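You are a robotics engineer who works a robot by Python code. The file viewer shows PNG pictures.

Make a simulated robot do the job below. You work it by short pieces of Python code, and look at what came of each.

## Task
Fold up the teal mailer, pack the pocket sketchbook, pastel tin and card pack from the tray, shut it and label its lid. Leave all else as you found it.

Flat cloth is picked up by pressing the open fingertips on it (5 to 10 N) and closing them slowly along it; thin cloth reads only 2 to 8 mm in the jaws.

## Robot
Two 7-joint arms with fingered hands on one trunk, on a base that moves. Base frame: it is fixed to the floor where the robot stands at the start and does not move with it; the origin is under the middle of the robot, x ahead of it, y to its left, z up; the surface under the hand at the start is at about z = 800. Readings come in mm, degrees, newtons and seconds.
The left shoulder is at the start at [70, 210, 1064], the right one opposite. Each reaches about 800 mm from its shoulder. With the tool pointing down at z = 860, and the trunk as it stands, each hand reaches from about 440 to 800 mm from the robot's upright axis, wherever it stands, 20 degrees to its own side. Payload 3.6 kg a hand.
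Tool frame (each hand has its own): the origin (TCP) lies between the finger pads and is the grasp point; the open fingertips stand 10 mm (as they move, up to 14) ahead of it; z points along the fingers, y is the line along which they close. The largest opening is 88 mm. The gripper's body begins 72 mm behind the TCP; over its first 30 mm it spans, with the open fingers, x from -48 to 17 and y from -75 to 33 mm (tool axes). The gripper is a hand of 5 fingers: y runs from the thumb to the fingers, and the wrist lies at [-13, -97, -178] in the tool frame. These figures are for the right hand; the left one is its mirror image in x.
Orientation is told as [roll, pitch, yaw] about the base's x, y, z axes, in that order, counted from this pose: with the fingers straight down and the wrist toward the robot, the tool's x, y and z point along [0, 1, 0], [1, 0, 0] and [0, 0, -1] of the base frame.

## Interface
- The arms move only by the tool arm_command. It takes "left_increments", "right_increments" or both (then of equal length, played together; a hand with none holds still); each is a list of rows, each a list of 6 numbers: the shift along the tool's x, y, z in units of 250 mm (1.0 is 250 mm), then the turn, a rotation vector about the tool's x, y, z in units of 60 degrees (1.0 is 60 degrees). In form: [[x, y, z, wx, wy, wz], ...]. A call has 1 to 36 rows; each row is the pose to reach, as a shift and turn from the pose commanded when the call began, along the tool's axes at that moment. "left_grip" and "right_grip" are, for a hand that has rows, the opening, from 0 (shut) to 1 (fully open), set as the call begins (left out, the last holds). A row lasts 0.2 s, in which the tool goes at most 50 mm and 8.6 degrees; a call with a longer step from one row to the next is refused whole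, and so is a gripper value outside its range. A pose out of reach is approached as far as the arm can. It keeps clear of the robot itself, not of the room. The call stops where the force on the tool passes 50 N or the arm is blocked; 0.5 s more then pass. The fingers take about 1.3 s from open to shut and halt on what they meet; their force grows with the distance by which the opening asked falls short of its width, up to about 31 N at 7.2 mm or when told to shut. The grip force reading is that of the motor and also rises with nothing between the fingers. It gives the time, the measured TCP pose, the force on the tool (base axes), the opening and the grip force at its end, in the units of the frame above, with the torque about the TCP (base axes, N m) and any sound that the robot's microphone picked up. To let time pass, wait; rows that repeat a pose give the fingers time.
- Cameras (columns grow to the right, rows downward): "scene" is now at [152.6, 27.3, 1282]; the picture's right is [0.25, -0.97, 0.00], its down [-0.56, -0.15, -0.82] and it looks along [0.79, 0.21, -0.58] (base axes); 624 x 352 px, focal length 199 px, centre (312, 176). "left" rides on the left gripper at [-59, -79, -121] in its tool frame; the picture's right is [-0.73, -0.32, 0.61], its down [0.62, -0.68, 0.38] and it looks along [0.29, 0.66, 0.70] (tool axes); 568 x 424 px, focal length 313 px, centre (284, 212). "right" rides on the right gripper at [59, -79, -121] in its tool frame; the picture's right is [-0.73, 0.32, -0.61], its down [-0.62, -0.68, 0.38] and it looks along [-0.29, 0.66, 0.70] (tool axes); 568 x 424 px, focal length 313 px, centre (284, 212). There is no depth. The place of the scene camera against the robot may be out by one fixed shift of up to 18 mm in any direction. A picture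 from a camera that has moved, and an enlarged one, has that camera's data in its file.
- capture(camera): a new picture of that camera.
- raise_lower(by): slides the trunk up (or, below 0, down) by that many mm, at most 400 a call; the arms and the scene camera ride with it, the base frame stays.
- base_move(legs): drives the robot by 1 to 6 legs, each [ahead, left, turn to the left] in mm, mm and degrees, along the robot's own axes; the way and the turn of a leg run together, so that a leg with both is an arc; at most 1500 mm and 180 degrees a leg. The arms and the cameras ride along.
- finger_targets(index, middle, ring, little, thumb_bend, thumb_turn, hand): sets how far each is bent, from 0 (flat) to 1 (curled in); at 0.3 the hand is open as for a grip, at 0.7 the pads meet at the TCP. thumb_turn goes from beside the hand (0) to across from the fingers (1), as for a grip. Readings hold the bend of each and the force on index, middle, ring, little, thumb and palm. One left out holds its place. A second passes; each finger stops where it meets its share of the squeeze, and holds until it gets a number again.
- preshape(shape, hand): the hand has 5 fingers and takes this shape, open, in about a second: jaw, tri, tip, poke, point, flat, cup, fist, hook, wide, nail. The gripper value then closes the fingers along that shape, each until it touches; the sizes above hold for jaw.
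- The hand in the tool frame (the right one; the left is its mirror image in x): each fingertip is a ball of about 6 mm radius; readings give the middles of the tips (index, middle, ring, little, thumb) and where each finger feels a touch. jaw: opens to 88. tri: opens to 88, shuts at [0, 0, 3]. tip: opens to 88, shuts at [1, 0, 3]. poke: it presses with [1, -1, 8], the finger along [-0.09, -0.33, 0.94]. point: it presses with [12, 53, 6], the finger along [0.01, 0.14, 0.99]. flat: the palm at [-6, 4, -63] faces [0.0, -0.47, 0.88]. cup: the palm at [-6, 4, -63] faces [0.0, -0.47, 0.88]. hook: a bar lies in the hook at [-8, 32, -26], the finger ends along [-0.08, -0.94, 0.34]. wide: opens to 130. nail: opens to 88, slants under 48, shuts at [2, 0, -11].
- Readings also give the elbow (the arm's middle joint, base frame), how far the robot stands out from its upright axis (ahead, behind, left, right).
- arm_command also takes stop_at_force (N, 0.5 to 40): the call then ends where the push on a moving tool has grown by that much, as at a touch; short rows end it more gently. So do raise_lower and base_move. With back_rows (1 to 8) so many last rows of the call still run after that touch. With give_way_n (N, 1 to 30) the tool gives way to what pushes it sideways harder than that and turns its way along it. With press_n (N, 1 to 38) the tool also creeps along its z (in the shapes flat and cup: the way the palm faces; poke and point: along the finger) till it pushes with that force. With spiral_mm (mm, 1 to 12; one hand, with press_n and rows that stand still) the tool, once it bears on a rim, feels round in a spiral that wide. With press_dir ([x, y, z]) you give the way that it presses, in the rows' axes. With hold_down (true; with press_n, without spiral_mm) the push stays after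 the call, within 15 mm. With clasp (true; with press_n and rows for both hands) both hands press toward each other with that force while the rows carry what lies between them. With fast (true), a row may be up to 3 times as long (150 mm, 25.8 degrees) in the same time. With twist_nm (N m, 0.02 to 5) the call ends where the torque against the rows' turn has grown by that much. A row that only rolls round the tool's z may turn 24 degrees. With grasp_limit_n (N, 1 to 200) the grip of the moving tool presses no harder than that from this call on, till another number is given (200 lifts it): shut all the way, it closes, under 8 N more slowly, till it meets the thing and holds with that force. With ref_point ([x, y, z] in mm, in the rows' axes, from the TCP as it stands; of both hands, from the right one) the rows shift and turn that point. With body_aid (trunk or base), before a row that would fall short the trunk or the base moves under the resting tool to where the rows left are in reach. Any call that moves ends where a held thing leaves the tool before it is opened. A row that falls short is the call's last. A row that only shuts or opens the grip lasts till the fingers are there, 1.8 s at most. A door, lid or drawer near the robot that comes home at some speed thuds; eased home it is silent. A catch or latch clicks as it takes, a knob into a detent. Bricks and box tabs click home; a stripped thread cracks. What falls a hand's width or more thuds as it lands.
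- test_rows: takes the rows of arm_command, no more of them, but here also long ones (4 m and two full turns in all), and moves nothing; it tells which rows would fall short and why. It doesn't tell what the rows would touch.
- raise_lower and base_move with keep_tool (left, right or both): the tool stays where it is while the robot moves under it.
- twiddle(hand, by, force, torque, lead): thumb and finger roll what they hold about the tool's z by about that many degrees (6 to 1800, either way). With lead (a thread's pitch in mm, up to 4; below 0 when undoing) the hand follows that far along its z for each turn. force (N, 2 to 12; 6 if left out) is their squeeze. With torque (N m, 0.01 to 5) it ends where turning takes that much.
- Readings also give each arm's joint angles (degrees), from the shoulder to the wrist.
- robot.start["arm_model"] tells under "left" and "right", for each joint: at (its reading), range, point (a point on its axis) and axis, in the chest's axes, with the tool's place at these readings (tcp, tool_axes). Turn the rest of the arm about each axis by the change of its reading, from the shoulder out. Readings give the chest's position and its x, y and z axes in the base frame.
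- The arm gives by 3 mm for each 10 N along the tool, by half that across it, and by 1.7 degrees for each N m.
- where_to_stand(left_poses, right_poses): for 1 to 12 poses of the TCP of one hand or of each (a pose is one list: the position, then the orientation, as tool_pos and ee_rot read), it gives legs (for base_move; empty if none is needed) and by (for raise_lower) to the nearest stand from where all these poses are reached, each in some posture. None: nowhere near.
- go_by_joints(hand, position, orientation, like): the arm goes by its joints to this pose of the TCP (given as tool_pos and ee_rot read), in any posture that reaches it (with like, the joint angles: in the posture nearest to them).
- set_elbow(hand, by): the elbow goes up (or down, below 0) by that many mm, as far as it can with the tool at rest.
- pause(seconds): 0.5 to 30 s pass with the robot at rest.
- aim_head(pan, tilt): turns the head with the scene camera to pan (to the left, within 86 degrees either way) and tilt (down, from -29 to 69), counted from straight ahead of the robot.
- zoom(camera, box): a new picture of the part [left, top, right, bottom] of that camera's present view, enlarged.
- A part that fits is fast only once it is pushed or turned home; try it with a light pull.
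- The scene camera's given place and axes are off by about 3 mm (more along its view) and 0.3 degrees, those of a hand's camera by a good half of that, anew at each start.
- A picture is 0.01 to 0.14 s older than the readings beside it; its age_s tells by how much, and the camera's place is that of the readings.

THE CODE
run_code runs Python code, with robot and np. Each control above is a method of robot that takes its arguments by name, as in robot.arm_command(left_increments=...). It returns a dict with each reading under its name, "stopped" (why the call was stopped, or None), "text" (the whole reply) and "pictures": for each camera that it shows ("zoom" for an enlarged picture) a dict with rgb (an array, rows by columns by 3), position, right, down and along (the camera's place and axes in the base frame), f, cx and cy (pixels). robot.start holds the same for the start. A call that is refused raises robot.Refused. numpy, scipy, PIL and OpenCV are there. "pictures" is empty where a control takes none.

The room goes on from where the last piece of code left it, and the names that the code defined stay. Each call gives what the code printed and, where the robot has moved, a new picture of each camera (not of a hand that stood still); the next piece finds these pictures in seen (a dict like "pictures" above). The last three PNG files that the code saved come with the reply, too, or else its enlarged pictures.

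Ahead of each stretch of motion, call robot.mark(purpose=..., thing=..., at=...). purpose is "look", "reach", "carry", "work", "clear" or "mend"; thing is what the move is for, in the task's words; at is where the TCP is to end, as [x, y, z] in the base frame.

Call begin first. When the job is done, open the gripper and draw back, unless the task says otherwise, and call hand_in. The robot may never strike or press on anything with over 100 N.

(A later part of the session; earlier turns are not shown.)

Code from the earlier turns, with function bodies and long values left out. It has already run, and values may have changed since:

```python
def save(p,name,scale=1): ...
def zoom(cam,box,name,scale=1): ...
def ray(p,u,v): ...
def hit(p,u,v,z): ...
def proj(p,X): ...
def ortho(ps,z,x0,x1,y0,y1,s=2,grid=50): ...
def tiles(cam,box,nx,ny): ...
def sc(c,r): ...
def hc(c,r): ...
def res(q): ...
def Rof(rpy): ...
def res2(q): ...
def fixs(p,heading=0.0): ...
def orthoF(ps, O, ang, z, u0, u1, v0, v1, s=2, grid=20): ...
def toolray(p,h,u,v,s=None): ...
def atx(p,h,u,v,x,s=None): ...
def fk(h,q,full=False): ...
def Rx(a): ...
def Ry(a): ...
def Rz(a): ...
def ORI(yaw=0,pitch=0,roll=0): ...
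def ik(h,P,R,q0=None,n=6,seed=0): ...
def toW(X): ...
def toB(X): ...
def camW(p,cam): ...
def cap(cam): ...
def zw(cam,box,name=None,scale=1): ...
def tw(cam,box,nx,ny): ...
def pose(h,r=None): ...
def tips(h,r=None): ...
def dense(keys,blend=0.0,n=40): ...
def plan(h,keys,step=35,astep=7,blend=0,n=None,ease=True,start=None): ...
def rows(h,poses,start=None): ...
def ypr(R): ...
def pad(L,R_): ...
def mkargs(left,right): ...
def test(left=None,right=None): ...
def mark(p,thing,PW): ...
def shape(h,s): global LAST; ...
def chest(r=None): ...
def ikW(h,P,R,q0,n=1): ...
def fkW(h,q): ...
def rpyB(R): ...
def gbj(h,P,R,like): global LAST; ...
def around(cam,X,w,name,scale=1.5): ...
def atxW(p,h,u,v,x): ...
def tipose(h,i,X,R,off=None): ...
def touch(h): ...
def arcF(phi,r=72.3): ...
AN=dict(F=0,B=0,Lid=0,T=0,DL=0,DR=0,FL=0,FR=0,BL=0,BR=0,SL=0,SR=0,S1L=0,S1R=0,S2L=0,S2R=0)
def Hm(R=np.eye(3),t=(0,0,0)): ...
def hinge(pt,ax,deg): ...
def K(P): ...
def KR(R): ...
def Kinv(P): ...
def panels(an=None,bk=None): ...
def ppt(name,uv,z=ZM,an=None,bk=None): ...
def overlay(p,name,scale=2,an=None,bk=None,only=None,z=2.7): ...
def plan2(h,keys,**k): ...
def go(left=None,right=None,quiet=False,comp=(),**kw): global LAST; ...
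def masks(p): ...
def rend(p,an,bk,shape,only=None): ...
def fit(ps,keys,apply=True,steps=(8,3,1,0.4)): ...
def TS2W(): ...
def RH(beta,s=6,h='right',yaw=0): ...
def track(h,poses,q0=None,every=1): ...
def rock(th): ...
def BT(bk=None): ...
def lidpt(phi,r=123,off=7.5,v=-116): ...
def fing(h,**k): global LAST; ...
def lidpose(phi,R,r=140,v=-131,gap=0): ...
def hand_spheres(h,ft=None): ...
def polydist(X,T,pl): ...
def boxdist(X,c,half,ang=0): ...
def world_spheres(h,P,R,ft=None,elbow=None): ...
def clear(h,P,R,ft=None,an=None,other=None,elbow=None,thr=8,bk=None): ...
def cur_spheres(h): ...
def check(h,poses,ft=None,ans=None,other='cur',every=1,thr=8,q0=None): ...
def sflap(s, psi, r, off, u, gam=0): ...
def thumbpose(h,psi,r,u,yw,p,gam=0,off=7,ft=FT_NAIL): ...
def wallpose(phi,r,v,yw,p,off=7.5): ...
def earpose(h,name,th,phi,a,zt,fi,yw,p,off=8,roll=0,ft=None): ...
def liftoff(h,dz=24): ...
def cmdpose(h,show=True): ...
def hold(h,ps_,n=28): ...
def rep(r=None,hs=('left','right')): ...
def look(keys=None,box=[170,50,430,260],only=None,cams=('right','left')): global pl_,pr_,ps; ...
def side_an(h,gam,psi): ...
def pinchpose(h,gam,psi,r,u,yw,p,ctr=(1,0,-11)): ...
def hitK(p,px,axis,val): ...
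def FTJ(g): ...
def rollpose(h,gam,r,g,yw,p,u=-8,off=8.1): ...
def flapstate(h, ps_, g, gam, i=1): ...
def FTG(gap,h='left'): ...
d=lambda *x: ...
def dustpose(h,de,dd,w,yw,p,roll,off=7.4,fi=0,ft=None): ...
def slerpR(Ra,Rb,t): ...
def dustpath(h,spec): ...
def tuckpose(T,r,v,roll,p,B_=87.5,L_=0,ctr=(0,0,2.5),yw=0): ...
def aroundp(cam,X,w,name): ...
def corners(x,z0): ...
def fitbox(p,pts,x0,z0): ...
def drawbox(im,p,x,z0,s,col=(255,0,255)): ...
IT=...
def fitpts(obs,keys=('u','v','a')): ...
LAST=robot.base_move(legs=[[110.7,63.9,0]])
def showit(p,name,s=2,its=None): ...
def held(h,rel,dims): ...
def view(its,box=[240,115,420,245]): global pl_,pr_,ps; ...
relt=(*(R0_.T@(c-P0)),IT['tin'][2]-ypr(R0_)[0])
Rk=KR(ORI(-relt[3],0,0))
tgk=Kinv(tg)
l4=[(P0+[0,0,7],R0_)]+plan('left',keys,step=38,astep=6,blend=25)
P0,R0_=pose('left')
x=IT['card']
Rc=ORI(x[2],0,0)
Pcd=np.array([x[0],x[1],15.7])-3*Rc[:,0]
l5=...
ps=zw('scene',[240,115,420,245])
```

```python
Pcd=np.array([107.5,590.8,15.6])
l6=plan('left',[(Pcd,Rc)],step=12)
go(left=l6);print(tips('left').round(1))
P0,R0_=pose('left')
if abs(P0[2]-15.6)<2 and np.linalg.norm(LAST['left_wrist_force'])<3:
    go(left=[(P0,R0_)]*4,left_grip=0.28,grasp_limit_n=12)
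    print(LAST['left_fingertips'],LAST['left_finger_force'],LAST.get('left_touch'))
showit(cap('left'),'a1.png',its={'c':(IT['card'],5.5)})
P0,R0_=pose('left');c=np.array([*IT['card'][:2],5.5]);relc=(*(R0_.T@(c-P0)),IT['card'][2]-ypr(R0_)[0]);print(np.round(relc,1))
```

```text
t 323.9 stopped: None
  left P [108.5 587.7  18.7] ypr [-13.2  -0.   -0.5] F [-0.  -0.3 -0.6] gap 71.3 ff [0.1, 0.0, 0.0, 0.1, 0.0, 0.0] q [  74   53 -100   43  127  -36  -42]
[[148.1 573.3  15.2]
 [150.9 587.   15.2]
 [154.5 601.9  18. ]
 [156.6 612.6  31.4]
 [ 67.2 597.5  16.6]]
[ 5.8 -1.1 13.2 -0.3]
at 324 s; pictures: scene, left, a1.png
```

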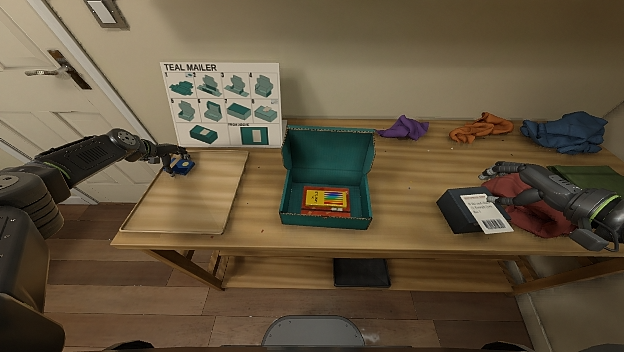

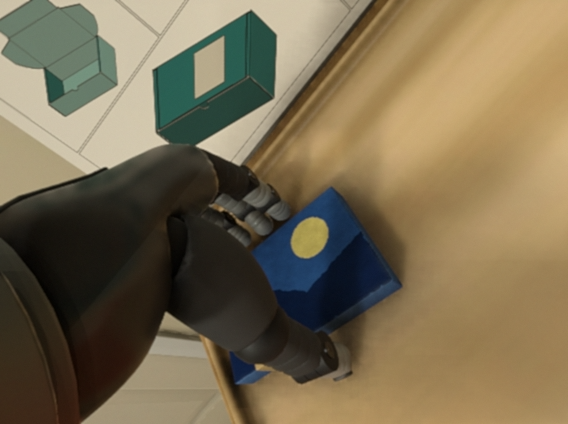

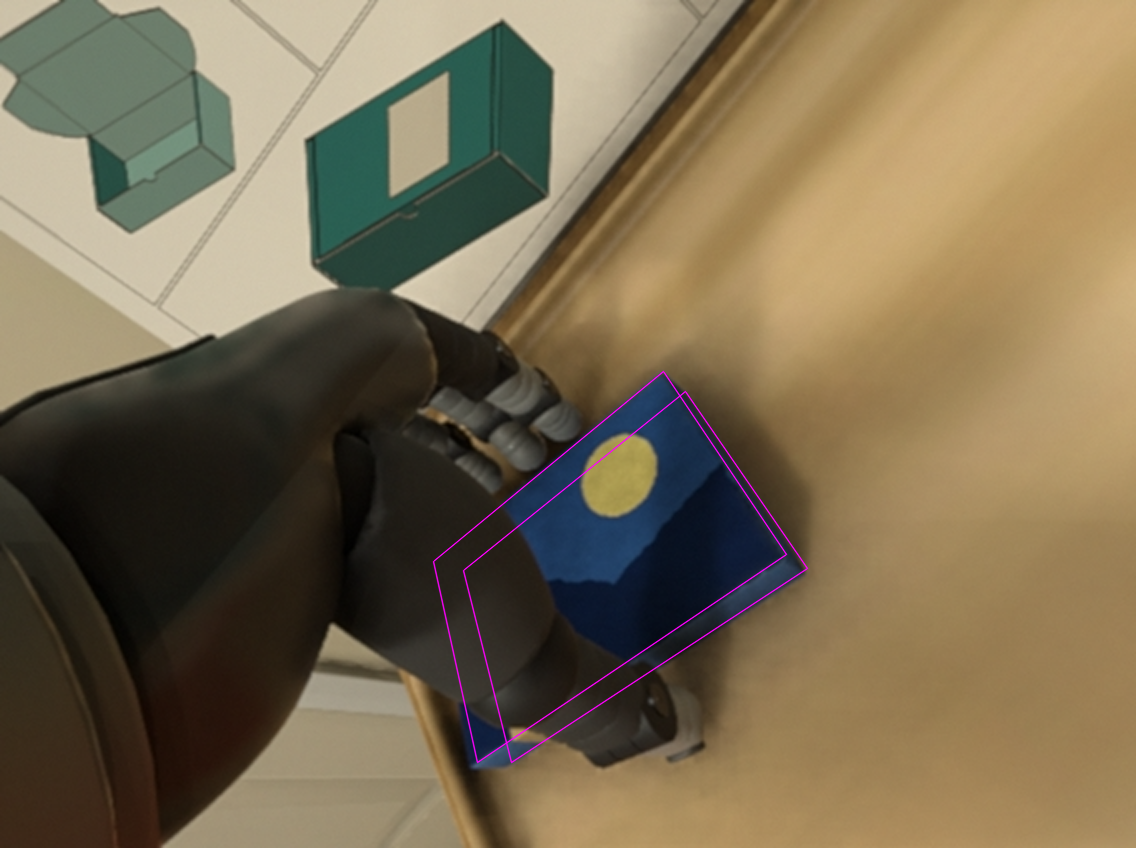

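```python
Pg=np.array([107.8,588.5,15.5])
go(left=[(Pg,Rc)]*5,left_grip=0.28,grasp_limit_n=12)
print(LAST['left_fingertips'],LAST['left_finger_force'],LAST.get('left_touch'))
P0,R0_=pose('left');c=np.array([*IT['card'][:2],5.5]);relc=(*(R0_.T@(c-P0)),IT['card'][2]-ypr(R0_)[0]);print(np.round(relc,1))
Rk=KR(ORI(-relc[3],0,0))
tgk=Kinv(K((3.5,-3,0))-Rk@np.array([relc[0],relc[1],0]));print(tgk)
keys=[(P0+[-4,-4,35],R0_),((50,520,85),R0_),(K((-52,235,106)),slerpR(R0_,Rk,0.8)),(K((-52,50,106)),Rk),(K((tgk[0],tgk[1],88)),Rk),(K((tgk[0],tgk[1],52)),Rk)]
l7=[(P0+[0,0,7],R0_)]+plan('left',keys,step=40,astep=6,blend=25)
check('left',l7,thr=25);test(left=l7)
showit(cap('left'),'a1.png',its={'c':(IT['card'],5.5)})
```

```text
t 325.2 stopped: None
  left P [106.4 588.8  16.9] ypr [-13.9   0.2   0. ] F [-0.5  0.5  3.2] gap 54.6 ff [5.4, 5.0, 1.5, 0.0, 12.4, 0.0] q [  74   53 -100   43  128  -36  -44]
[[-4.6, 34.4, 4.3], [9.3, 32.3, 2.8], [23.3, 32.5, 0.7], [35.1, 28.8, -9.5], [-0.1, -33.1, 3.4]] 11.9 [[-5.0, 29.5, 4.0], [8.5, 30.3, 4.6], [22.3, 28.3, 0.2], None, [-0.5, -29.9, 4.0]]
[ 5.1  1.1 11.4  0.4]
[ 2.35614882 -8.09361207  0.        ]
0 [106. 589.  24.] q [ 60  52 -65  42 100 -46 -38]  ['table-tip4 14', 'table-tip0 14', 'table-tip1 15', 'tray-tip4 -0', 'tray-tip0 -0', 'tray-tip1 1']
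1 [104. 586.  38.] q [ 57  53 -57  47  92 -49 -33]  ['tray-tip4 13', 'tray-tip0 14', 'tray-tip1 15']
2 [ 86. 564.  63.] q [ 58  61 -63  64  90 -47 -21]  []
3 [ 63. 536.  77.] q [ 58  68 -66  78  85 -45  -9]  []
4 [ 42. 505.  86.] q [ 58  72 -67  90  78 -45   4]  []
5 [ 22. 471.  90.] q [ 58  74 -69 100  70 -46  17]  []
6 [  3. 438.  93.] q [ 59  75 -71 108  62 -48  29]  []
7 [-16. 404.  96.] q [ 62  75 -76 116  55 -51  41]  []
8 [-35. 371. 100.] q [ 67  74 -82 123  49 -56  51]  []
9 [-54. 337. 103.] q [ 74  72 -90 129  44 -61  62]  []
10 [-70. 302. 106.] q [  83   67 -100  134   40  -65   73]  []
11 [-75. 263. 106.] q [  92   58 -111  135   39  -68   85]  []
12 [-77. 225. 106.] q [ 100   47 -119  134   40  -69   96]  []
13 [-80. 186. 106.] q [ 106   35 -124  132   42  -69  107]  ['F-tip4 22', 'FL-tip4 24', 'SL-tip4 22', 'SL-tip1 23', 'SL-tip0 24', 'S2L-tip0 22', 'S2L-tip4 22', 'S2L-tip1 23']
14 [-82. 147. 106.] q [ 109   24 -126  129   46  -68  116]  ['F-tip4 22']
15 [-74. 110. 102.] q [ 109   15 -126  123   50  -67  118]  ['F-tip4 19']
16 [-50.  80.  94.] q [ 106   11 -123  115   51  -66  114]  []
17 [-33.  60.  69.] q [  99    8 -121  107   49  -66  111]  []
18 [-33.  60.  52.] q [  96    8 -121  105   46  -67  111]  []
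TEST every row is in reach
left fingertips at the last pose, as now bent (base frame): [[641.0, 238.0, 844.0], [645.0, 251.0, 845.0], [650.0, 264.0, 848.0], [650.0, 278.0, 858.0], [580.0, 264.0, 845.0]]
at 325 s; pictures: scene, left, a1.png
```

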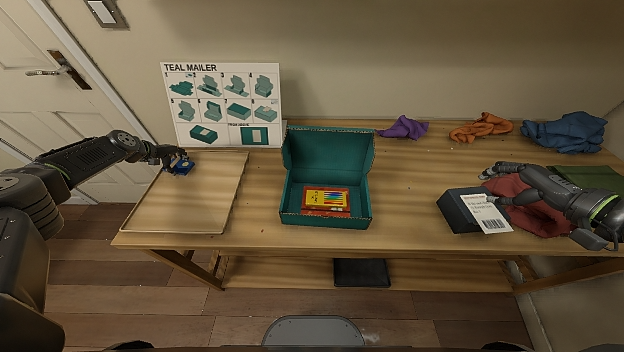

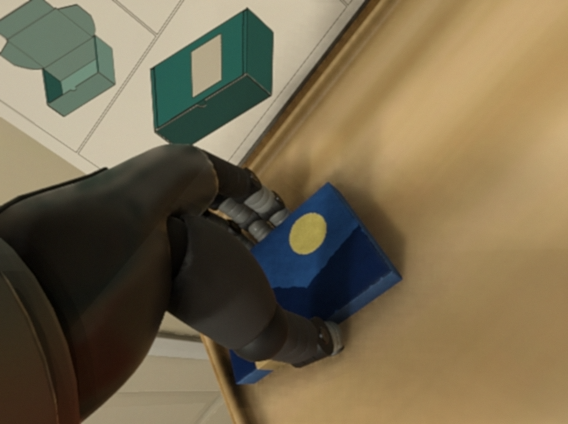

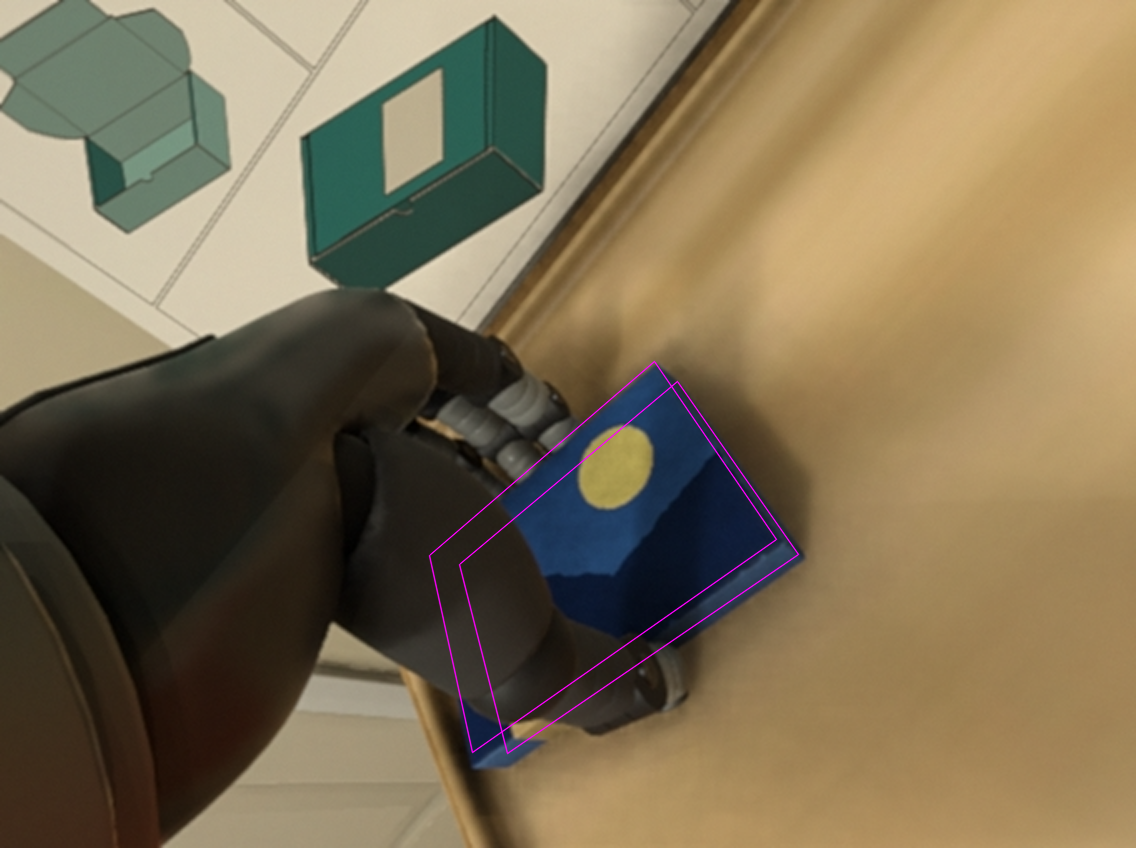

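```python
relc=(5.1,-0.2,11.0,0.4)
tgk=Kinv(K((3.5,-3,0))-Rk@np.array([relc[0],relc[1],0]))
keys=[(P0+[-4,-4,35],R0_),((50,520,85),R0_),(K((-52,235,108)),slerpR(R0_,Rk,0.8)),(K((-52,50,108)),Rk),(K((tgk[0],tgk[1],90)),Rk),(K((tgk[0],tgk[1],53)),Rk)]
l7=[(P0+[0,0,7],R0_)]+plan('left',keys,step=40,astep=6,blend=25)
mark('carry','card pack',K((tgk[0],tgk[1],41)))
go(left=l7,comp=['left'])
print(Kinv(pose('left')[0]).round(1),LAST.get('left_touch'))
if LAST['stopped'] is None and LAST['left_finger_gap']>45 and abs(Kinv(pose('left')[0])[2]-53)<6:
    go(left=[(K((tgk[0],tgk[1],z)),Rk) for z in (48,44,41,38,35.5)],stop_at_force=2.5,comp=['left'])
    print(Kinv(pose('left')[0]).round(1))
view([held('left',relc,IT['card'][3:])])
```

```text
cmd offset left [ 0.6  1.1 -1.6]
t 330.3 stopped: None
  left P [-32.1  60.8  50.2] ypr [-4.1 -0.   0. ] F [ 0.9 -0.4 -0.6] gap 54.6 ff [5.6, 3.1, 2.1, 0.0, 11.0, 0.1] q [  95    9 -120  106   46  -68  110]
[ 3.4 -7.2 50.2] [[-5.2, 30.1, 4.1], [7.7, 28.6, 3.7], [23.6, 30.2, -0.1], None, [0.1, -28.7, 2.4]]
cmd offset left [ 2.  -1.4  0.8]
t 331.8 stopped: stopped in row 5 (left hand): the force on the tool changed by as much as was asked; the commanded pose now lies on the row's line, as far along as the tool got
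  left P [-31.5  60.3  41.9] ypr [-4.1 -0.   0. ] F [ 1.  -0.8 -0.2] gap 54.4 ff [5.6, 3.6, 1.8, 0.1, 10.8, 0.0] q [  94    9 -120  105   45  -68  110]
   > stopped in row 5 (left hand): the force on the tool changed by as much as was asked; the commanded pose now lies on the row's line, as far along as the tool got
[ 4.1 -7.6 41.9]
at 332 s; pictures: scene, left, z1.png, z2.png, z3.png
```

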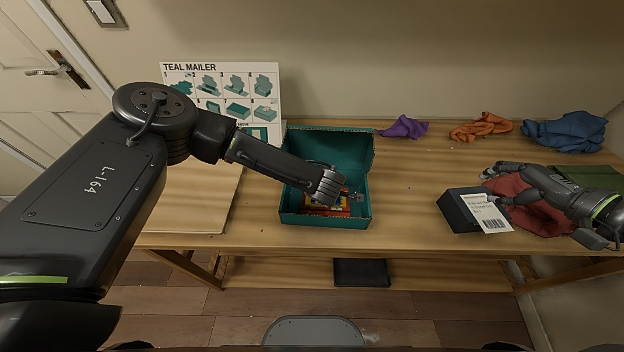

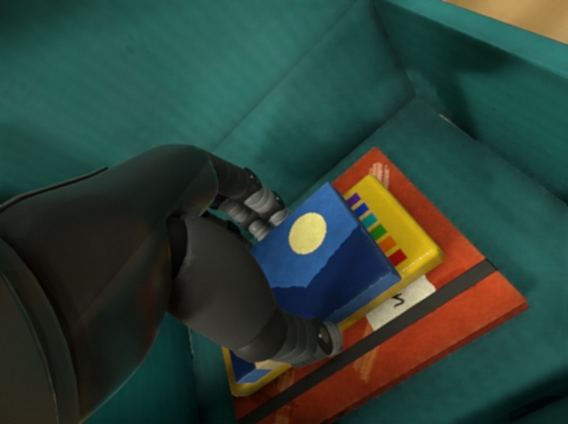

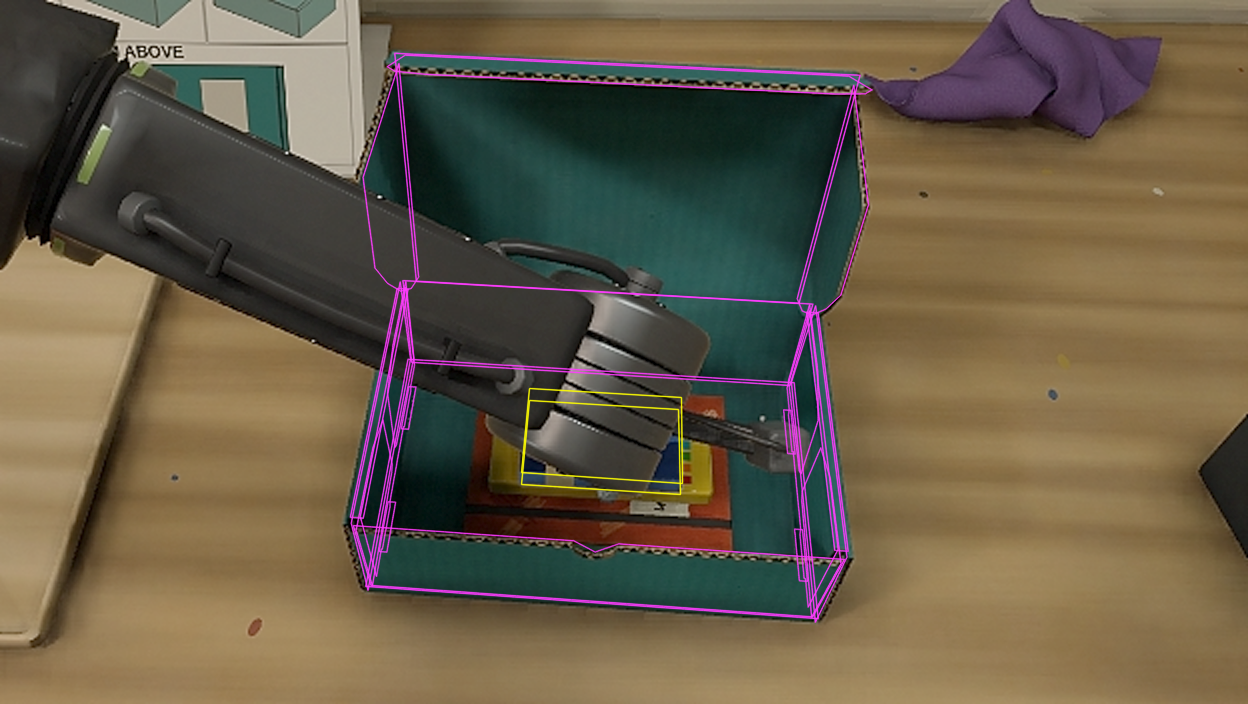

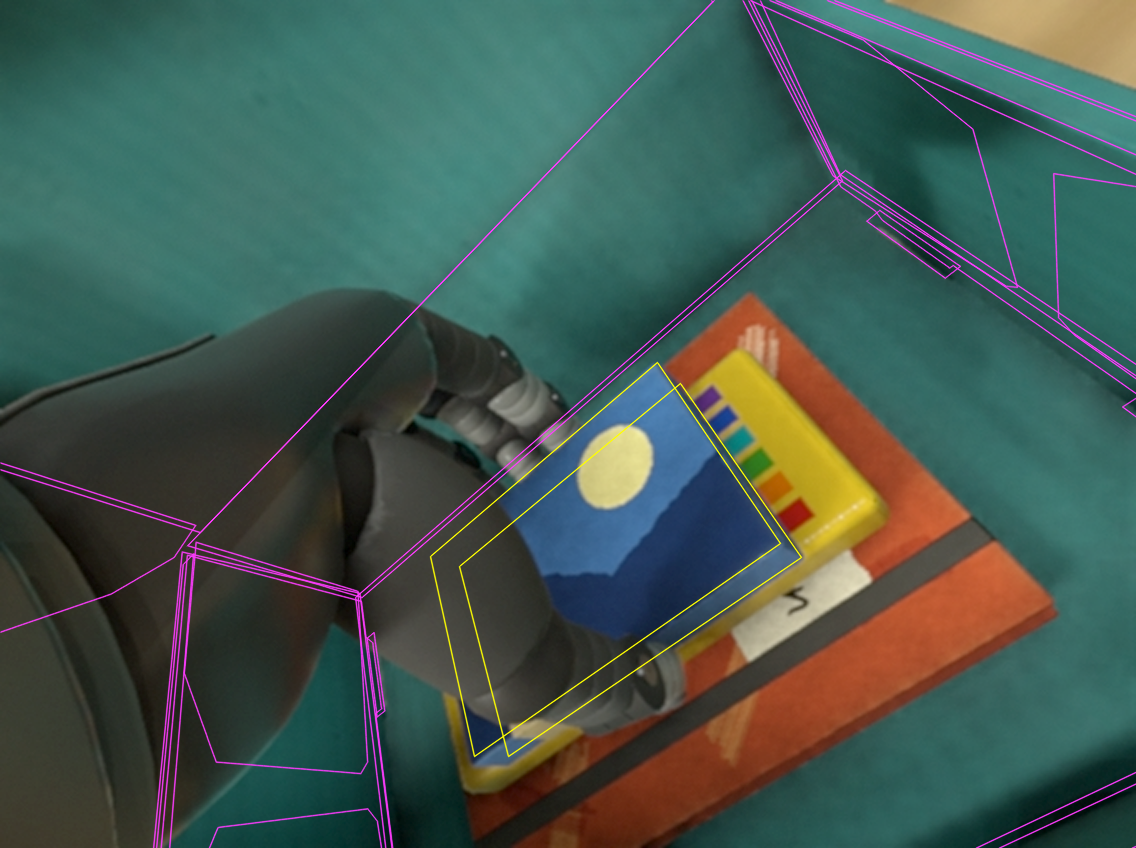

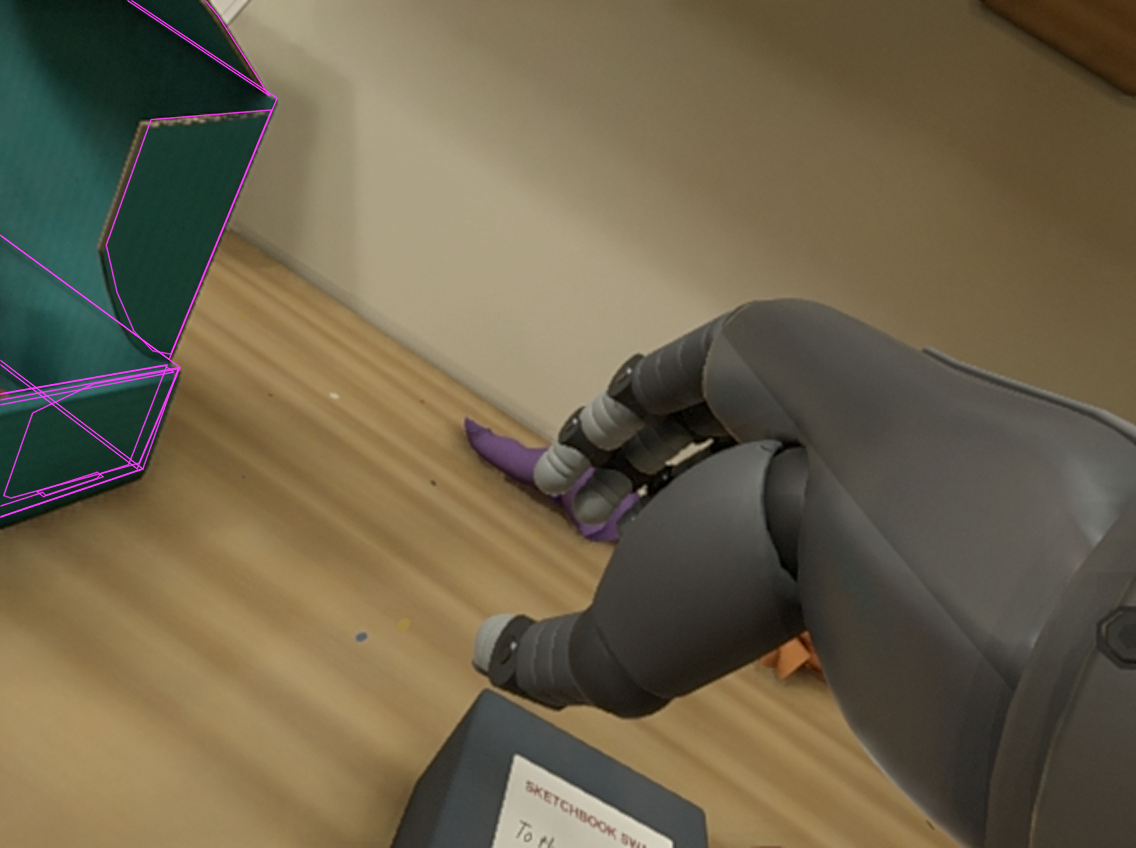

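```python
pn=panels()
for k in ('Lid','T','DL','DR','F','B'):
    print(k,np.round(pn[k][1],1).tolist())
qa=around('right',K((55,-112,100)),140,'a1.png',2)
qb=zw('scene',[274,135,304,185],'a2.png',2)
qc=zw('scene',[352,140,388,190],'a3.png',2)
```

```text
Lid [[151.5, -112.0], [305.5, -112.0], [305.5, 112.0], [151.5, 112.0]]
T [[305.5, -107.0], [353.0, -107.0], [367.0, -101.0], [372.5, -87.0], [372.5, 87.0], [367.0, 101.0], [353.0, 107.0], [305.5, 107.0]]
DL [[154, 112], [158, 126], [172, 143], [195, 161], [219, 175], [277, 175], [299, 112]]
DR [[154, -112], [158, -126], [172, -143], [195, -161], [219, -175], [277, -175], [299, -112]]
F [[-79, -120], [-152, -120], [-152, -11], [-141, 0], [-152, 11], [-152, 120], [-79, 120]]
B [[79.0, -120.0], [151.5, -120.0], [151.5, 120.0], [79.0, 120.0]]
at 332 s; pictures: a1.png, a2.png, a3.png
```

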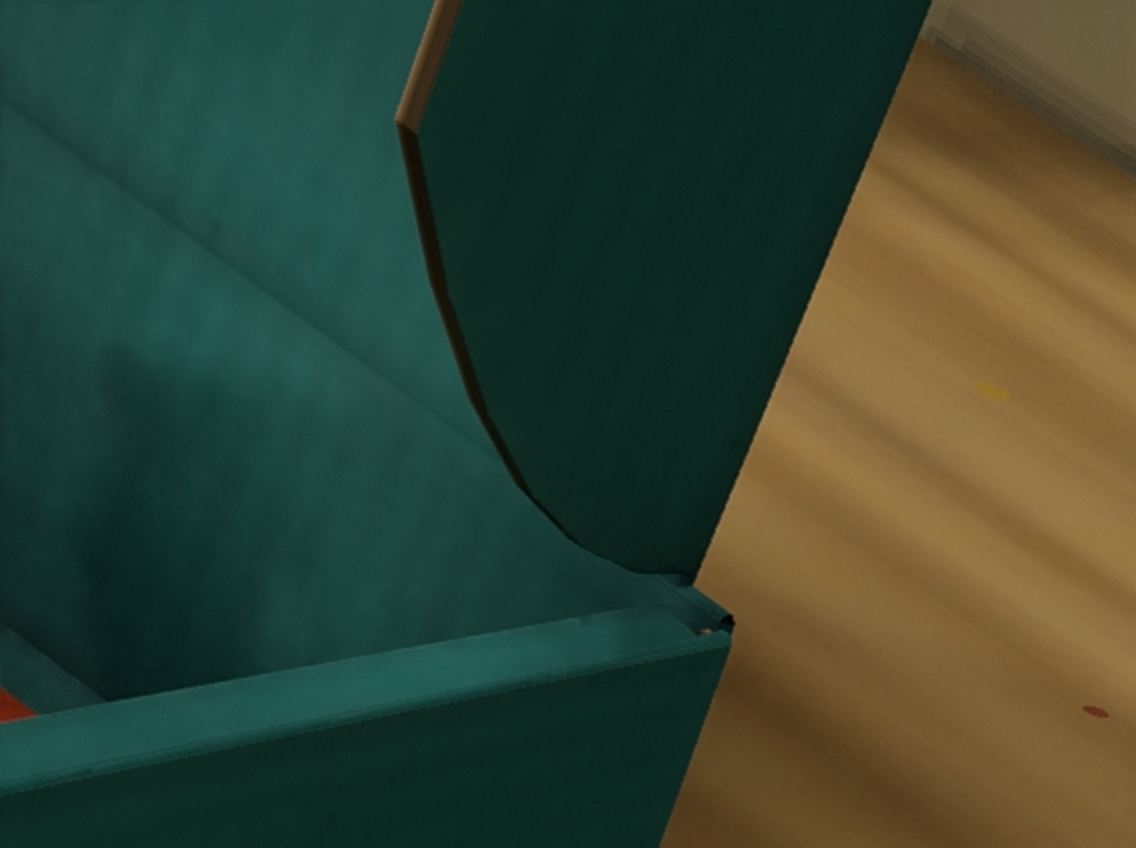

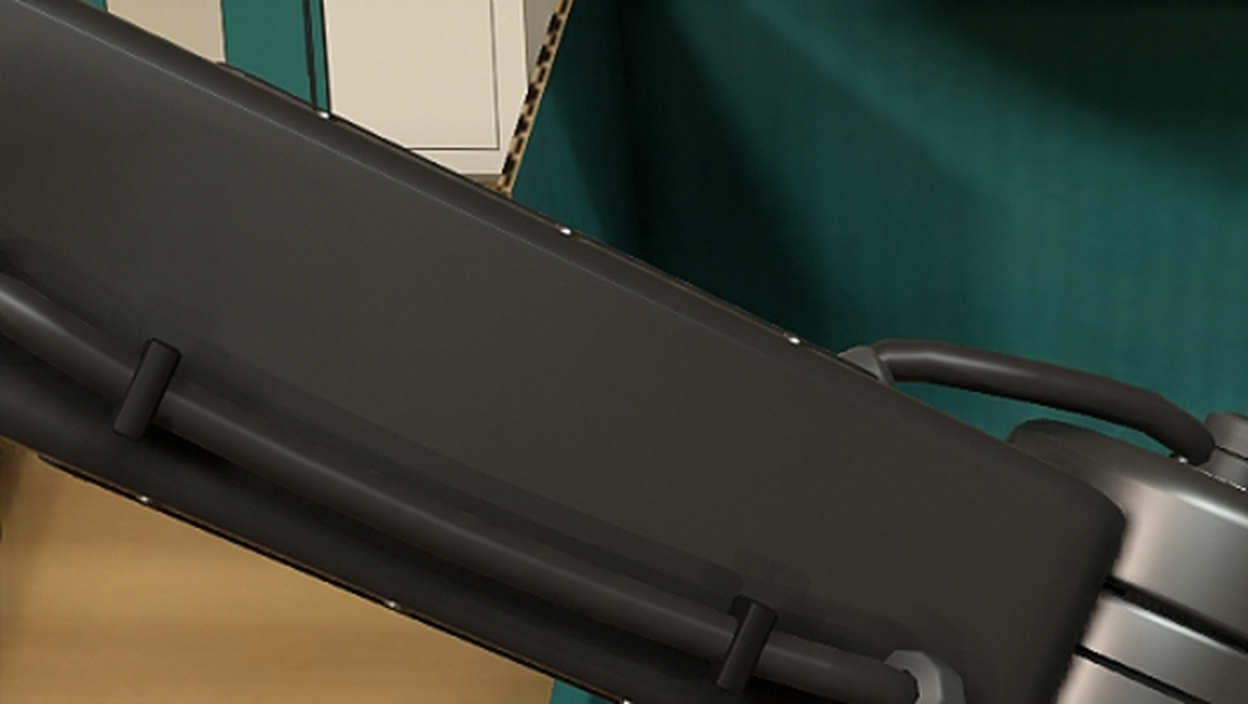

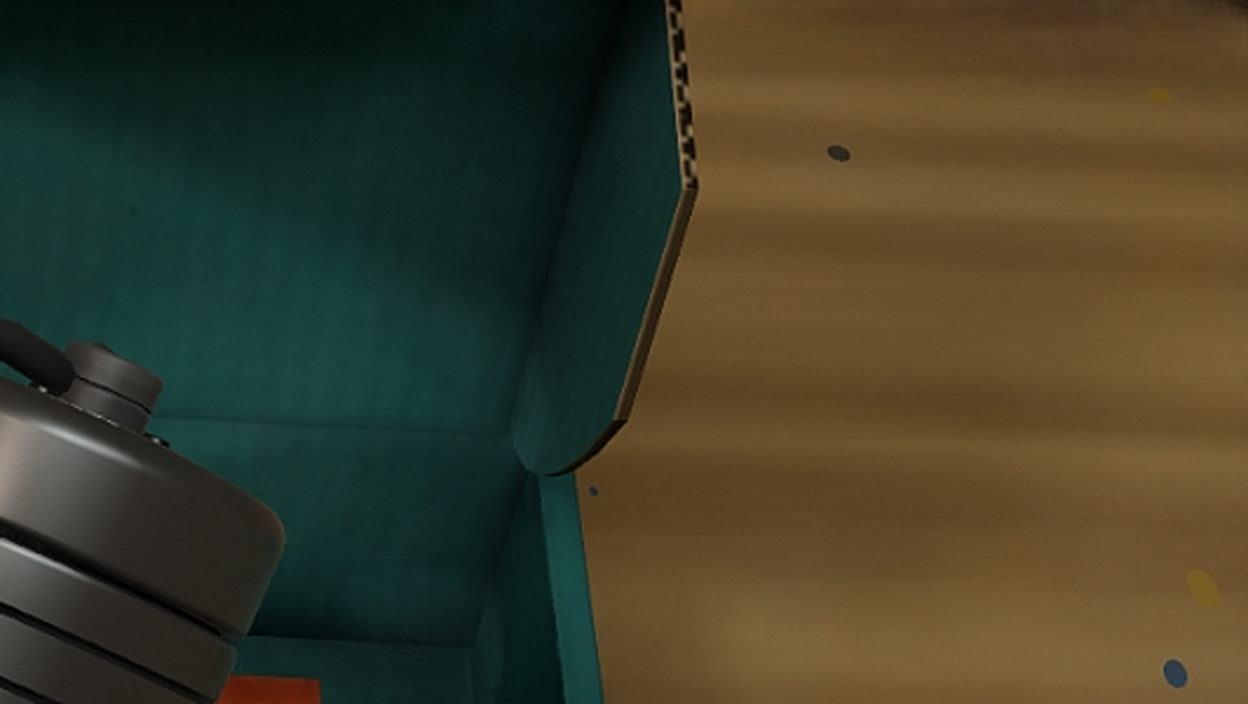

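```python
AN['DL']=79.5;AN['DR']=88
def anl(phi,T=64,DL=92):
    B_=min(90,86+max(0,phi+4)) if phi<0 else 90
    return dict(AN,B=B_,Lid=max(0,phi),T=T,DL=DL)
FL40=FTG(40,'left')
def lidL(phi,h,vi,yaw,p,roll,ft=FL40,off=6.0):
    an=anl(phi);X=ppt('Lid',(151.5+h,vi),-off,an);R=KR(Ry(-p)@ORI(yaw,0,roll))
    return (X-R@ft[0],R),an
def inlid(X,an):
    T=panels(an)['Lid'][0];q=T[:3,:3].T@(X-T[:3,3]);return np.array([q[0]-151.5,q[1],q[2]-1.35])
for roll in (-35,-50):
    print('roll',roll)
    seq=[lidL(-4,124,99,-15,0,roll),lidL(10,121,99,-15,5,roll),lidL(25,115,99,-15,12,roll),lidL(42,106,99,-15,20,roll),lidL(55,92,99,-28,22,roll),lidL(65,85,99,-38,20,roll),lidL(90,100,99,-38,12,roll)]
    for (P,R),an in seq: print('  thumb h,v,d',inlid(P+R@FL40[4],an).round(0),end=';')
    print()
    check('left',[s[0] for s in seq],ft=FL40,ans=[s[1] for s in seq],other=None,thr=4,q0=np.array([60,60,-70,110,30,-60,60]))
print('right hold')
FR0=FTG(3.5,'right')
for yaw,p,roll in ((15,35,0),(20,40,10),(10,42,0)):
    pr=tipose('right',4,K((3.5,-5,49.3)),KR(ORI(yaw,p,roll)),FR0[4])
    check('right',[pr]*3,ft=FR0,ans=[anl(0),anl(36),anl(45)],other=None,thr=22,q0=np.array([-20,30,20,120,20,-40,-20]))
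```

```text
roll -35
  thumb h,v,d [120. 117.  42.];  thumb h,v,d [125. 117.  42.];  thumb h,v,d [125. 117.  41.];  thumb h,v,d [124. 117.  39.];  thumb h,v,d [116. 127.  30.];  thumb h,v,d [112. 135.  21.];  thumb h,v,d [138. 135.   1.];
0 [ 48. 175. 198.] q [ 77  47 -77  99  88 -46  40]  ['Lid-tip0 0', 'Lid-tip1 4', 'Lid-f0 4', 'DL-tip4 -2']
1 [ 14. 177. 193.] q [ 71  53 -74 111  78 -43  48]  ['Lid-tip0 0', 'Lid-tip1 3', 'DL-tip4 -2', 'DL-tip1 4']
2 [-14. 179. 177.] q [ 61  57 -68 120  63 -39  53]  ['Lid-tip0 0', 'Lid-tip1 2', 'DL-tip4 -2', 'DL-tip1 3']
3 [-37. 180. 150.] q [ 44  59 -58 126  45 -35  56]  ['Lid-tip0 0', 'Lid-tip1 0', 'DL-tip4 -2', 'DL-tip1 2']
4 [-39. 185. 126.] q [ 43  58 -58 120  68 -32  23]  ['Lid-tip0 0', 'Lid-tip1 1', 'DL-tip1 2']
5 [-38. 189. 112.] q [ 47  55 -60 113  86 -38   2]  ['Lid-tip1 0', 'Lid-tip0 0', 'Lid-tip2 4', 'DL-tip1 2']
6 [-65. 190.  79.] q [ 44  56 -62 112  88 -40   3]  ['Lid-tip1 -5', 'Lid-tip0 0', 'Lid-tip2 0', 'DL-tip1 -3', 'DL-tip2 -1', 'SL-tip2 -3', 'SL-f2 1', 'SL-tip3 2', 'S2L-tip2 -5', 'S2L-tip1 1', 'S2L-f2 2']
roll -50
  thumb h,v,d [119. 116.  42.];  thumb h,v,d [124. 116.  42.];  thumb h,v,d [124. 116.  41.];  thumb h,v,d [123. 116.  39.];  thumb h,v,d [115. 127.  31.];  thumb h,v,d [111. 134.  21.];  thumb h,v,d [138. 134.   2.];
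0 [ 48. 175. 196.] q [ 61  46 -61  95  99 -45  30]  ['Lid-tip0 0', 'Lid-tip1 3', 'DL-tip4 -2']
1 [ 14. 177. 192.] q [ 55  52 -57 106  93 -40  33]  ['Lid-tip0 0', 'Lid-tip1 2', 'DL-tip4 -2', 'DL-tip1 3']
2 [-14. 179. 176.] q [ 44  55 -52 114  85 -34  33]  ['Lid-tip0 0', 'Lid-tip1 0', 'Lid-tip2 4', 'DL-tip4 -2', 'DL-tip1 2', 'DL-tip2 4']
3 [-36. 180. 149.] q [ 32  56 -47 119  78 -26  27]  ['Lid-tip1 -1', 'Lid-tip0 0', 'Lid-tip2 2', 'DL-tip4 -3', 'DL-tip1 1', 'DL-tip2 1']
4 [-38. 185. 124.] q [ 30  51 -41 110  97 -39  -3]  ['Lid-tip1 -2', 'Lid-tip2 0', 'Lid-tip0 0', 'DL-tip2 0', 'DL-tip1 1']
5 [-38. 189. 110.] q [ 39  50 -49 102 107 -47 -14]  ['Lid-tip1 -3', 'Lid-tip2 -3', 'Lid-tip0 0', 'DL-tip2 -3', 'DL-tip1 0']
6 [-65. 190.  77.] q [ 36  50 -51 102 108 -48 -12]  ['Lid-tip1 -6', 'Lid-tip0 0', 'Lid-f1 0', 'DL-tip2 -4', 'DL-tip1 -2', 'DL-f2 -0', 'FL-tip2 1', 'BL-tip3 4', 'SL-f2 -4', 'SL-tip3 -2', 'SL-tip2 1', 'S2L-tip2 -6', 'S2L-f2 -4', 'S2L-f1 2']
right hold
0 [-27.  63.  56.] q [  0  14 -36 121 -28 -51  38]  ['F-flange 20']
1 [-27.  63.  56.] q [  0  14 -37 121 -28 -51  39]  ['F-flange 20']
2 [-27.  63.  56.] q [  0  14 -37 121 -28 -51  39]  ['F-flange 20', 'Lid-palm 11', 'Lid-f1 14', 'Lid-f2 14', 'T-flange 4', 'T-wrist 20']
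0 [-27.  63.  56.] q [ -1  22 -33 120 -13 -33  39]  ['F-flange 8']
1 [-27.  63.  56.] q [  5  29 -42 120 -21 -36  55]  ['F-flange 8']
2 [-27.  63.  56.] q [  6  30 -42 120 -21 -36  55]  ['F-flange 8', 'Lid-palm 12', 'Lid-f2 15', 'Lid-f1 15', 'T-flange 11', 'T-wrist 19']
0 [-28.  63.  56.] q [ -3  12 -38 119 -45 -47  51]  ['F-flange 10', 'F-th 22']
1 [-28.  63.  56.] q [ -2  13 -40 119 -45 -48  52]  ['F-flange 10', 'F-th 22']
2 [-28.  63.  56.] q [ -2  13 -40 119 -45 -48  52]  ['F-flange 10', 'F-th 22', 'Lid-palm 21', 'Lid-f1 22']
at 332 s; pictures: none, as the robot has not moved
```

```python
ROLL=-38
Pl0,an0=lidL(-4,124,99,-15,0,ROLL,off=11)
Rl0=Pl0[1]
pre=(Pl0[0]+d(0,42,14),Rl0)
P0,R0_=pose('left')
lX=[(P0+[0,0,-1],R0_)]*3+plan('left',[(K((0,-6,82)),R0_),(K((-52,50,112)),R0_),(K((-52,150,135)),slerpR(R0_,Rl0,0.3))],step=36,astep=6,blend=25)
lY=plan('left',[(K((-25,205,170)),slerpR(R0_,Rl0,0.7)),(pre[0]+d(-20,25,0),Rl0),pre],step=30,astep=6,blend=25,start=lX[-1])
Rh=KR(ORI(15,36,0));prh=tipose('right',4,K((3.5,-4,49.3)),Rh,FR0[4])
Pr,Rr=pose('right')
rX=plan('right',[((-60,-215,165),ORI(10,28,10)),((-58,-140,130),ORI(12,28,5))],step=25,astep=6,blend=25)
rY=plan('right',[(K((-28,-95,114)),KR(ORI(14,30,2))),(K((-15,-25,100)),Rh),(prh[0]+[0,0,7],Rh)],step=28,astep=6,blend=25,start=rX[-1])
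print(len(lX),len(lY),len(rX),len(rY))
q=check('left',lX,ft=FTG(71,'left'),other=None,thr=20);check('left',lY,ft=FTG(55,'left'),other=None,thr=20,q0=q)
q=check('right',rX+rY,ft=FR0,other=None,thr=20)
a,b=pad(list(lX),list(rX));c,e=pad(list(lY),list(rY));t=test(left=a+c,right=b+e)
```

```text
11 8 8 10
0 [-31.  60.  41.] q [  93    9 -121  105   45  -67  110]  []
1 [-31.  60.  41.] q [  93    9 -121  105   45  -67  110]  []
2 [-31.  60.  41.] q [  93    9 -121  105   45  -67  110]  []
3 [-33.  61.  59.] q [  97    9 -121  107   48  -66  111]  []
4 [-43.  72.  85.] q [ 104   10 -122  112   51  -66  113]  []
5 [-61.  94.  98.] q [ 108   13 -124  119   51  -66  116]  ['F-tip4 19']
6 [-78. 118. 109.] q [ 111   18 -126  126   50  -67  118]  []
7 [-82. 147. 118.] q [ 108   28 -123  131   46  -67  112]  []
8 [-80. 177. 125.] q [ 102   42 -116  134   44  -66  101]  []
9 [-78. 207. 132.] q [  93   54 -106  135   46  -63   89]  []
10 [-77. 221. 135.] q [  89   58 -102  135   48  -61   83]  []
0 [-71. 232. 142.] q [ 84  62 -95 133  52 -58  76]  []
1 [-60. 251. 155.] q [ 76  68 -84 129  62 -52  63]  []
2 [-47. 267. 168.] q [ 71  70 -76 124  75 -48  50]  []
3 [-23. 265. 182.] q [ 71  68 -74 117  85 -46  41]  []
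4 [  2. 256. 194.] q [ 72  63 -73 110  92 -46  36]  []
5 [ 27. 246. 206.] q [ 73  59 -72 103  98 -47  30]  []
6 [ 48. 227. 211.] q [ 74  54 -72  97  99 -48  29]  []
7 [ 56. 216. 211.] q [ 75  51 -72  95  99 -48  30]  []
0 [-107. -265.  198.] q [-32  44  48 133  81 -54  -3]  []
1 [ -92. -249.  187.] q [-30  45  42 133  74 -52   1]  []
2 [ -77. -233.  177.] q [-27  47  35 133  67 -49   5]  []
3 [ -64. -215.  166.] q [-25  49  28 134  59 -47  11]  []
4 [ -59. -194.  155.] q [-23  51  21 135  50 -45  18]  []
5 [ -59. -172.  145.] q [-22  54  14 137  39 -43  28]  []
6 [ -58. -150.  135.] q [-20  68   1 138  19 -39  53]  []
7 [ -58. -140.  130.] q [ -8  79 -17 139   5 -38  74]  []
8 [ -59. -126.  128.] q [  8  79 -34 140   1 -42  78]  []
9 [ -62. -100.  124.] q [  8  70 -35 142   0 -50  71]  []
10 [-64. -74. 121.] q [  6  60 -33 143  -1 -57  62]  []
11 [-67. -49. 117.] q [  2  47 -30 143  -3 -62  51]  []
12 [-67. -23. 113.] q [ -2  32 -27 142  -8 -63  38]  []
13 [-62.   2. 108.] q [ -7  17 -24 139 -12 -60  24]  []
14 [-56.  27. 103.] q [ -6  14 -29 136 -18 -57  26]  []
15 [-46.  47.  91.] q [ -4  13 -33 131 -24 -54  31]  []
16 [-33.  59.  72.] q [ -1  14 -36 125 -27 -52  36]  []
17 [-27.  64.  63.] q [  0  14 -37 122 -28 -51  39]  []
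TEST every row is in reach
left fingertips at the last pose, as now bent (base frame): [[757.0, 359.0, 1011.0], [764.0, 368.0, 1003.0], [771.0, 380.0, 996.0], [776.0, 395.0, 997.0], [704.0, 398.0, 1008.0]]
right fingertips at the last pose, as now bent (base frame): [[639.0, 259.0, 874.0], [637.0, 245.0, 873.0], [635.0, 232.0, 876.0], [630.0, 220.0, 886.0], [600.0, 257.0, 846.0]]
at 332 s; pictures: scene
```

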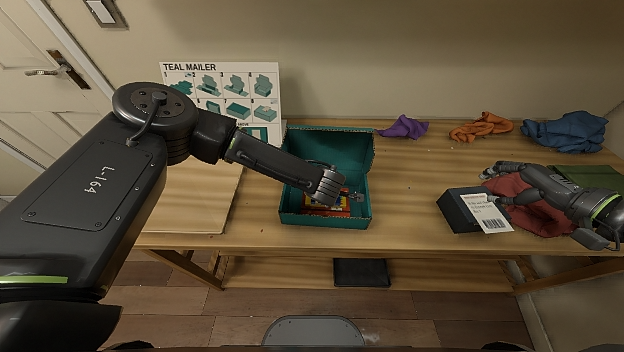

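```python
rX=plan('right',[((-55,-220,160),ORI(10,40,10)),((-45,-145,120),ORI(10,47,5))],step=25,astep=6,blend=25)
rY=plan('right',[(K((-8,-110,108)),KR(ORI(12,47,2))),(K((-5,-30,98)),KR(ORI(15,42,0))),(prh[0]+[0,0,7],Rh)],step=28,astep=6,blend=25,start=rX[-1])
q=check('right',rX+rY,ft=FR0,other=None,thr=22)
a,b=pad(list(lX),list(rX));c,e=pad(list(lY),list(rY));t=test(left=a+c,right=b+e)
for (Pl,Rl),(Pr,Rr) in zip(a+c,b+e):
    X,r,n=world_spheres('left',Pl,Rl,FTG(71,'left'));X2,r2,n2=world_spheres('right',Pr,Rr,FR0)
    print(int((np.linalg.norm(X[:,None]-X2[None],axis=2)-r[:,None]-r2[None]).min()),end=' ')
```

```text
0 [-107. -266.  198.] q [-32  42  48 132  81 -53  -5]  []
1 [ -93. -253.  187.] q [-29  40  42 133  76 -50  -6]  []
2 [ -78. -241.  177.] q [-26  37  37 132  72 -47  -8]  []
3 [ -64. -227.  166.] q [-23  35  31 132  67 -43 -10]  []
4 [ -55. -211.  156.] q [-22  31  27 132  62 -40 -11]  []
5 [ -51. -192.  145.] q [-21  28  22 132  56 -37 -11]  []
6 [ -49. -173.  135.] q [-22  26  17 133  48 -33 -10]  []
7 [ -46. -154.  125.] q [-23  26  11 133  38 -27  -3]  []
8 [ -45. -145.  120.] q [-23  28   8 132  30 -24   4]  []
9 [ -46. -131.  118.] q [-23  30   4 133  16 -24  17]  []
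10 [ -47. -106.  115.] q [-21  34  -5 135  -6 -26  37]  []
11 [-48. -81. 113.] q [-16  40 -16 135 -26 -33  58]  []
12 [-49. -56. 110.] q [-12  38 -24 135 -32 -39  60]  ['SR-tip4 21', 'SR-th 21', 'S2R-tip4 21']
13 [-49. -30. 107.] q [-10  32 -27 135 -31 -41  53]  ['S2R-th 21']
14 [-46.  -5. 103.] q [ -8  26 -29 133 -30 -43  46]  []
15 [-44.  20. 100.] q [ -6  21 -32 132 -30 -46  42]  []
16 [-39.  42.  90.] q [ -3  17 -35 129 -30 -48  39]  []
17 [-31.  58.  72.] q [ -1  15 -36 124 -29 -50  39]  []
18 [-27.  64.  63.] q [  0  14 -37 122 -28 -51  39]  []
TEST every row is in reach
left fingertips at the last pose, as now bent (base frame): [[757.0, 359.0, 1011.0], [764.0, 368.0, 1003.0], [771.0, 380.0, 996.0], [776.0, 395.0, 997.0], [704.0, 398.0, 1008.0]]
right fingertips at the last pose, as now bent (base frame): [[639.0, 259.0, 874.0], [637.0, 245.0, 873.0], [635.0, 232.0, 876.0], [630.0, 220.0, 886.0], [600.0, 257.0, 846.0]]
239 227 217 202 186 183 188 209 244 285 304 312 325 320 299 276 256 222 194 180 176
at 332 s; pictures: scene
```

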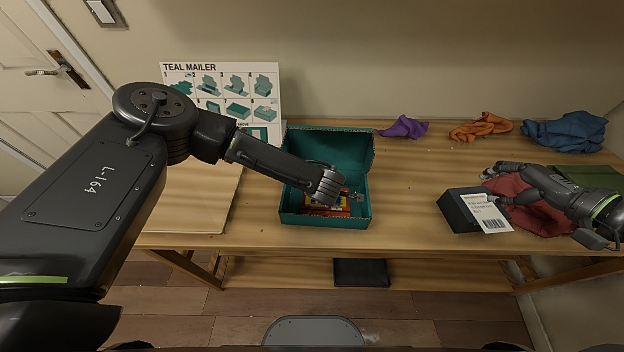

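```python
mark('clear','card pack',lX[-1][0])
go(left=lX,right=rX,left_grip=0.53,right_grip=0.05,comp=['left'])
if LAST['stopped'] is None and np.linalg.norm(pose('right')[0]-rX[-1][0])<10:
    qs=zw('scene',[262,115,402,245]);overlay(qs,'a1.png',2);save(qs,'a2.png',2)
    mark('reach','teal mailer lid',pre[0])
    go(left=lY,right=rY,left_grip=0.31,comp=['left','right'])
    print(LAST['left_fingertips'],LAST['right_fingertips'])
    print(Kinv(tips('right')).round(1))
```

```text
cmd offset left [-0.8  0.  -0.8]
t 335.4 stopped: None
  left P [-78.7 220.5 133.9] ypr [ -8.   -0.7 -11.3] F [-0.6 -0.1  0.2] gap 70.7 ff [0.0, 0.0, 0.0, 0.0, 0.0, 0.1] q [ 113   52 -127  136   45  -52   97]
  right P [ -46.7 -143.3  117.7] ypr [10.2 47.   4.7] F [ 0.4  0.9 -0.1] gap 6.0 ff [0.1, 0.0, 0.0, 0.0, 0.0, 0.0] q [-24  28   9 133  31 -24   3]
cmd offset left [ 0.1 -0.5  1.5]
cmd offset right [ 2.4 -2.   2. ]
t 338.6 stopped: None
  left P [ 56.4 215.5 209.9] ypr [-18.9  -0.4 -38. ] F [ 0.5  1.  -1. ] gap 39.6 ff [0.1, 0.1, 0.0, 0.0, 0.0, 0.0] q [ 102   51 -110   96  120  -31   22]
  right P [-26.5  66.7  63.9] ypr [11.4 35.9  0. ] F [0.  0.2 0.6] gap 6.0 ff [0.0, 0.0, 0.1, 0.0, 0.0, 0.0] q [ -4   9 -33 123 -27 -48  31]
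[[-5.2, 26.2, 3.7], [9.3, 26.4, 3.0], [23.4, 27.2, 0.4], [35.4, 28.8, -10.6], [-0.3, -25.4, 3.4]] [[4.4, 8.1, 3.1], [-8.5, 7.3, 2.6], [-23.5, 8.7, 0.5], [-35.1, 10.3, -10.4], [0.6, -8.0, 1.7]]
[[ 15.6   5.5  66.1]
 [ 18.   -7.2  66.1]
 [ 21.8 -21.7  68.6]
 [ 19.9 -34.2  78.4]
 [  3.2  -1.8  57.8]]
at 339 s; pictures: scene, right, left, a1.png, a2.png
```

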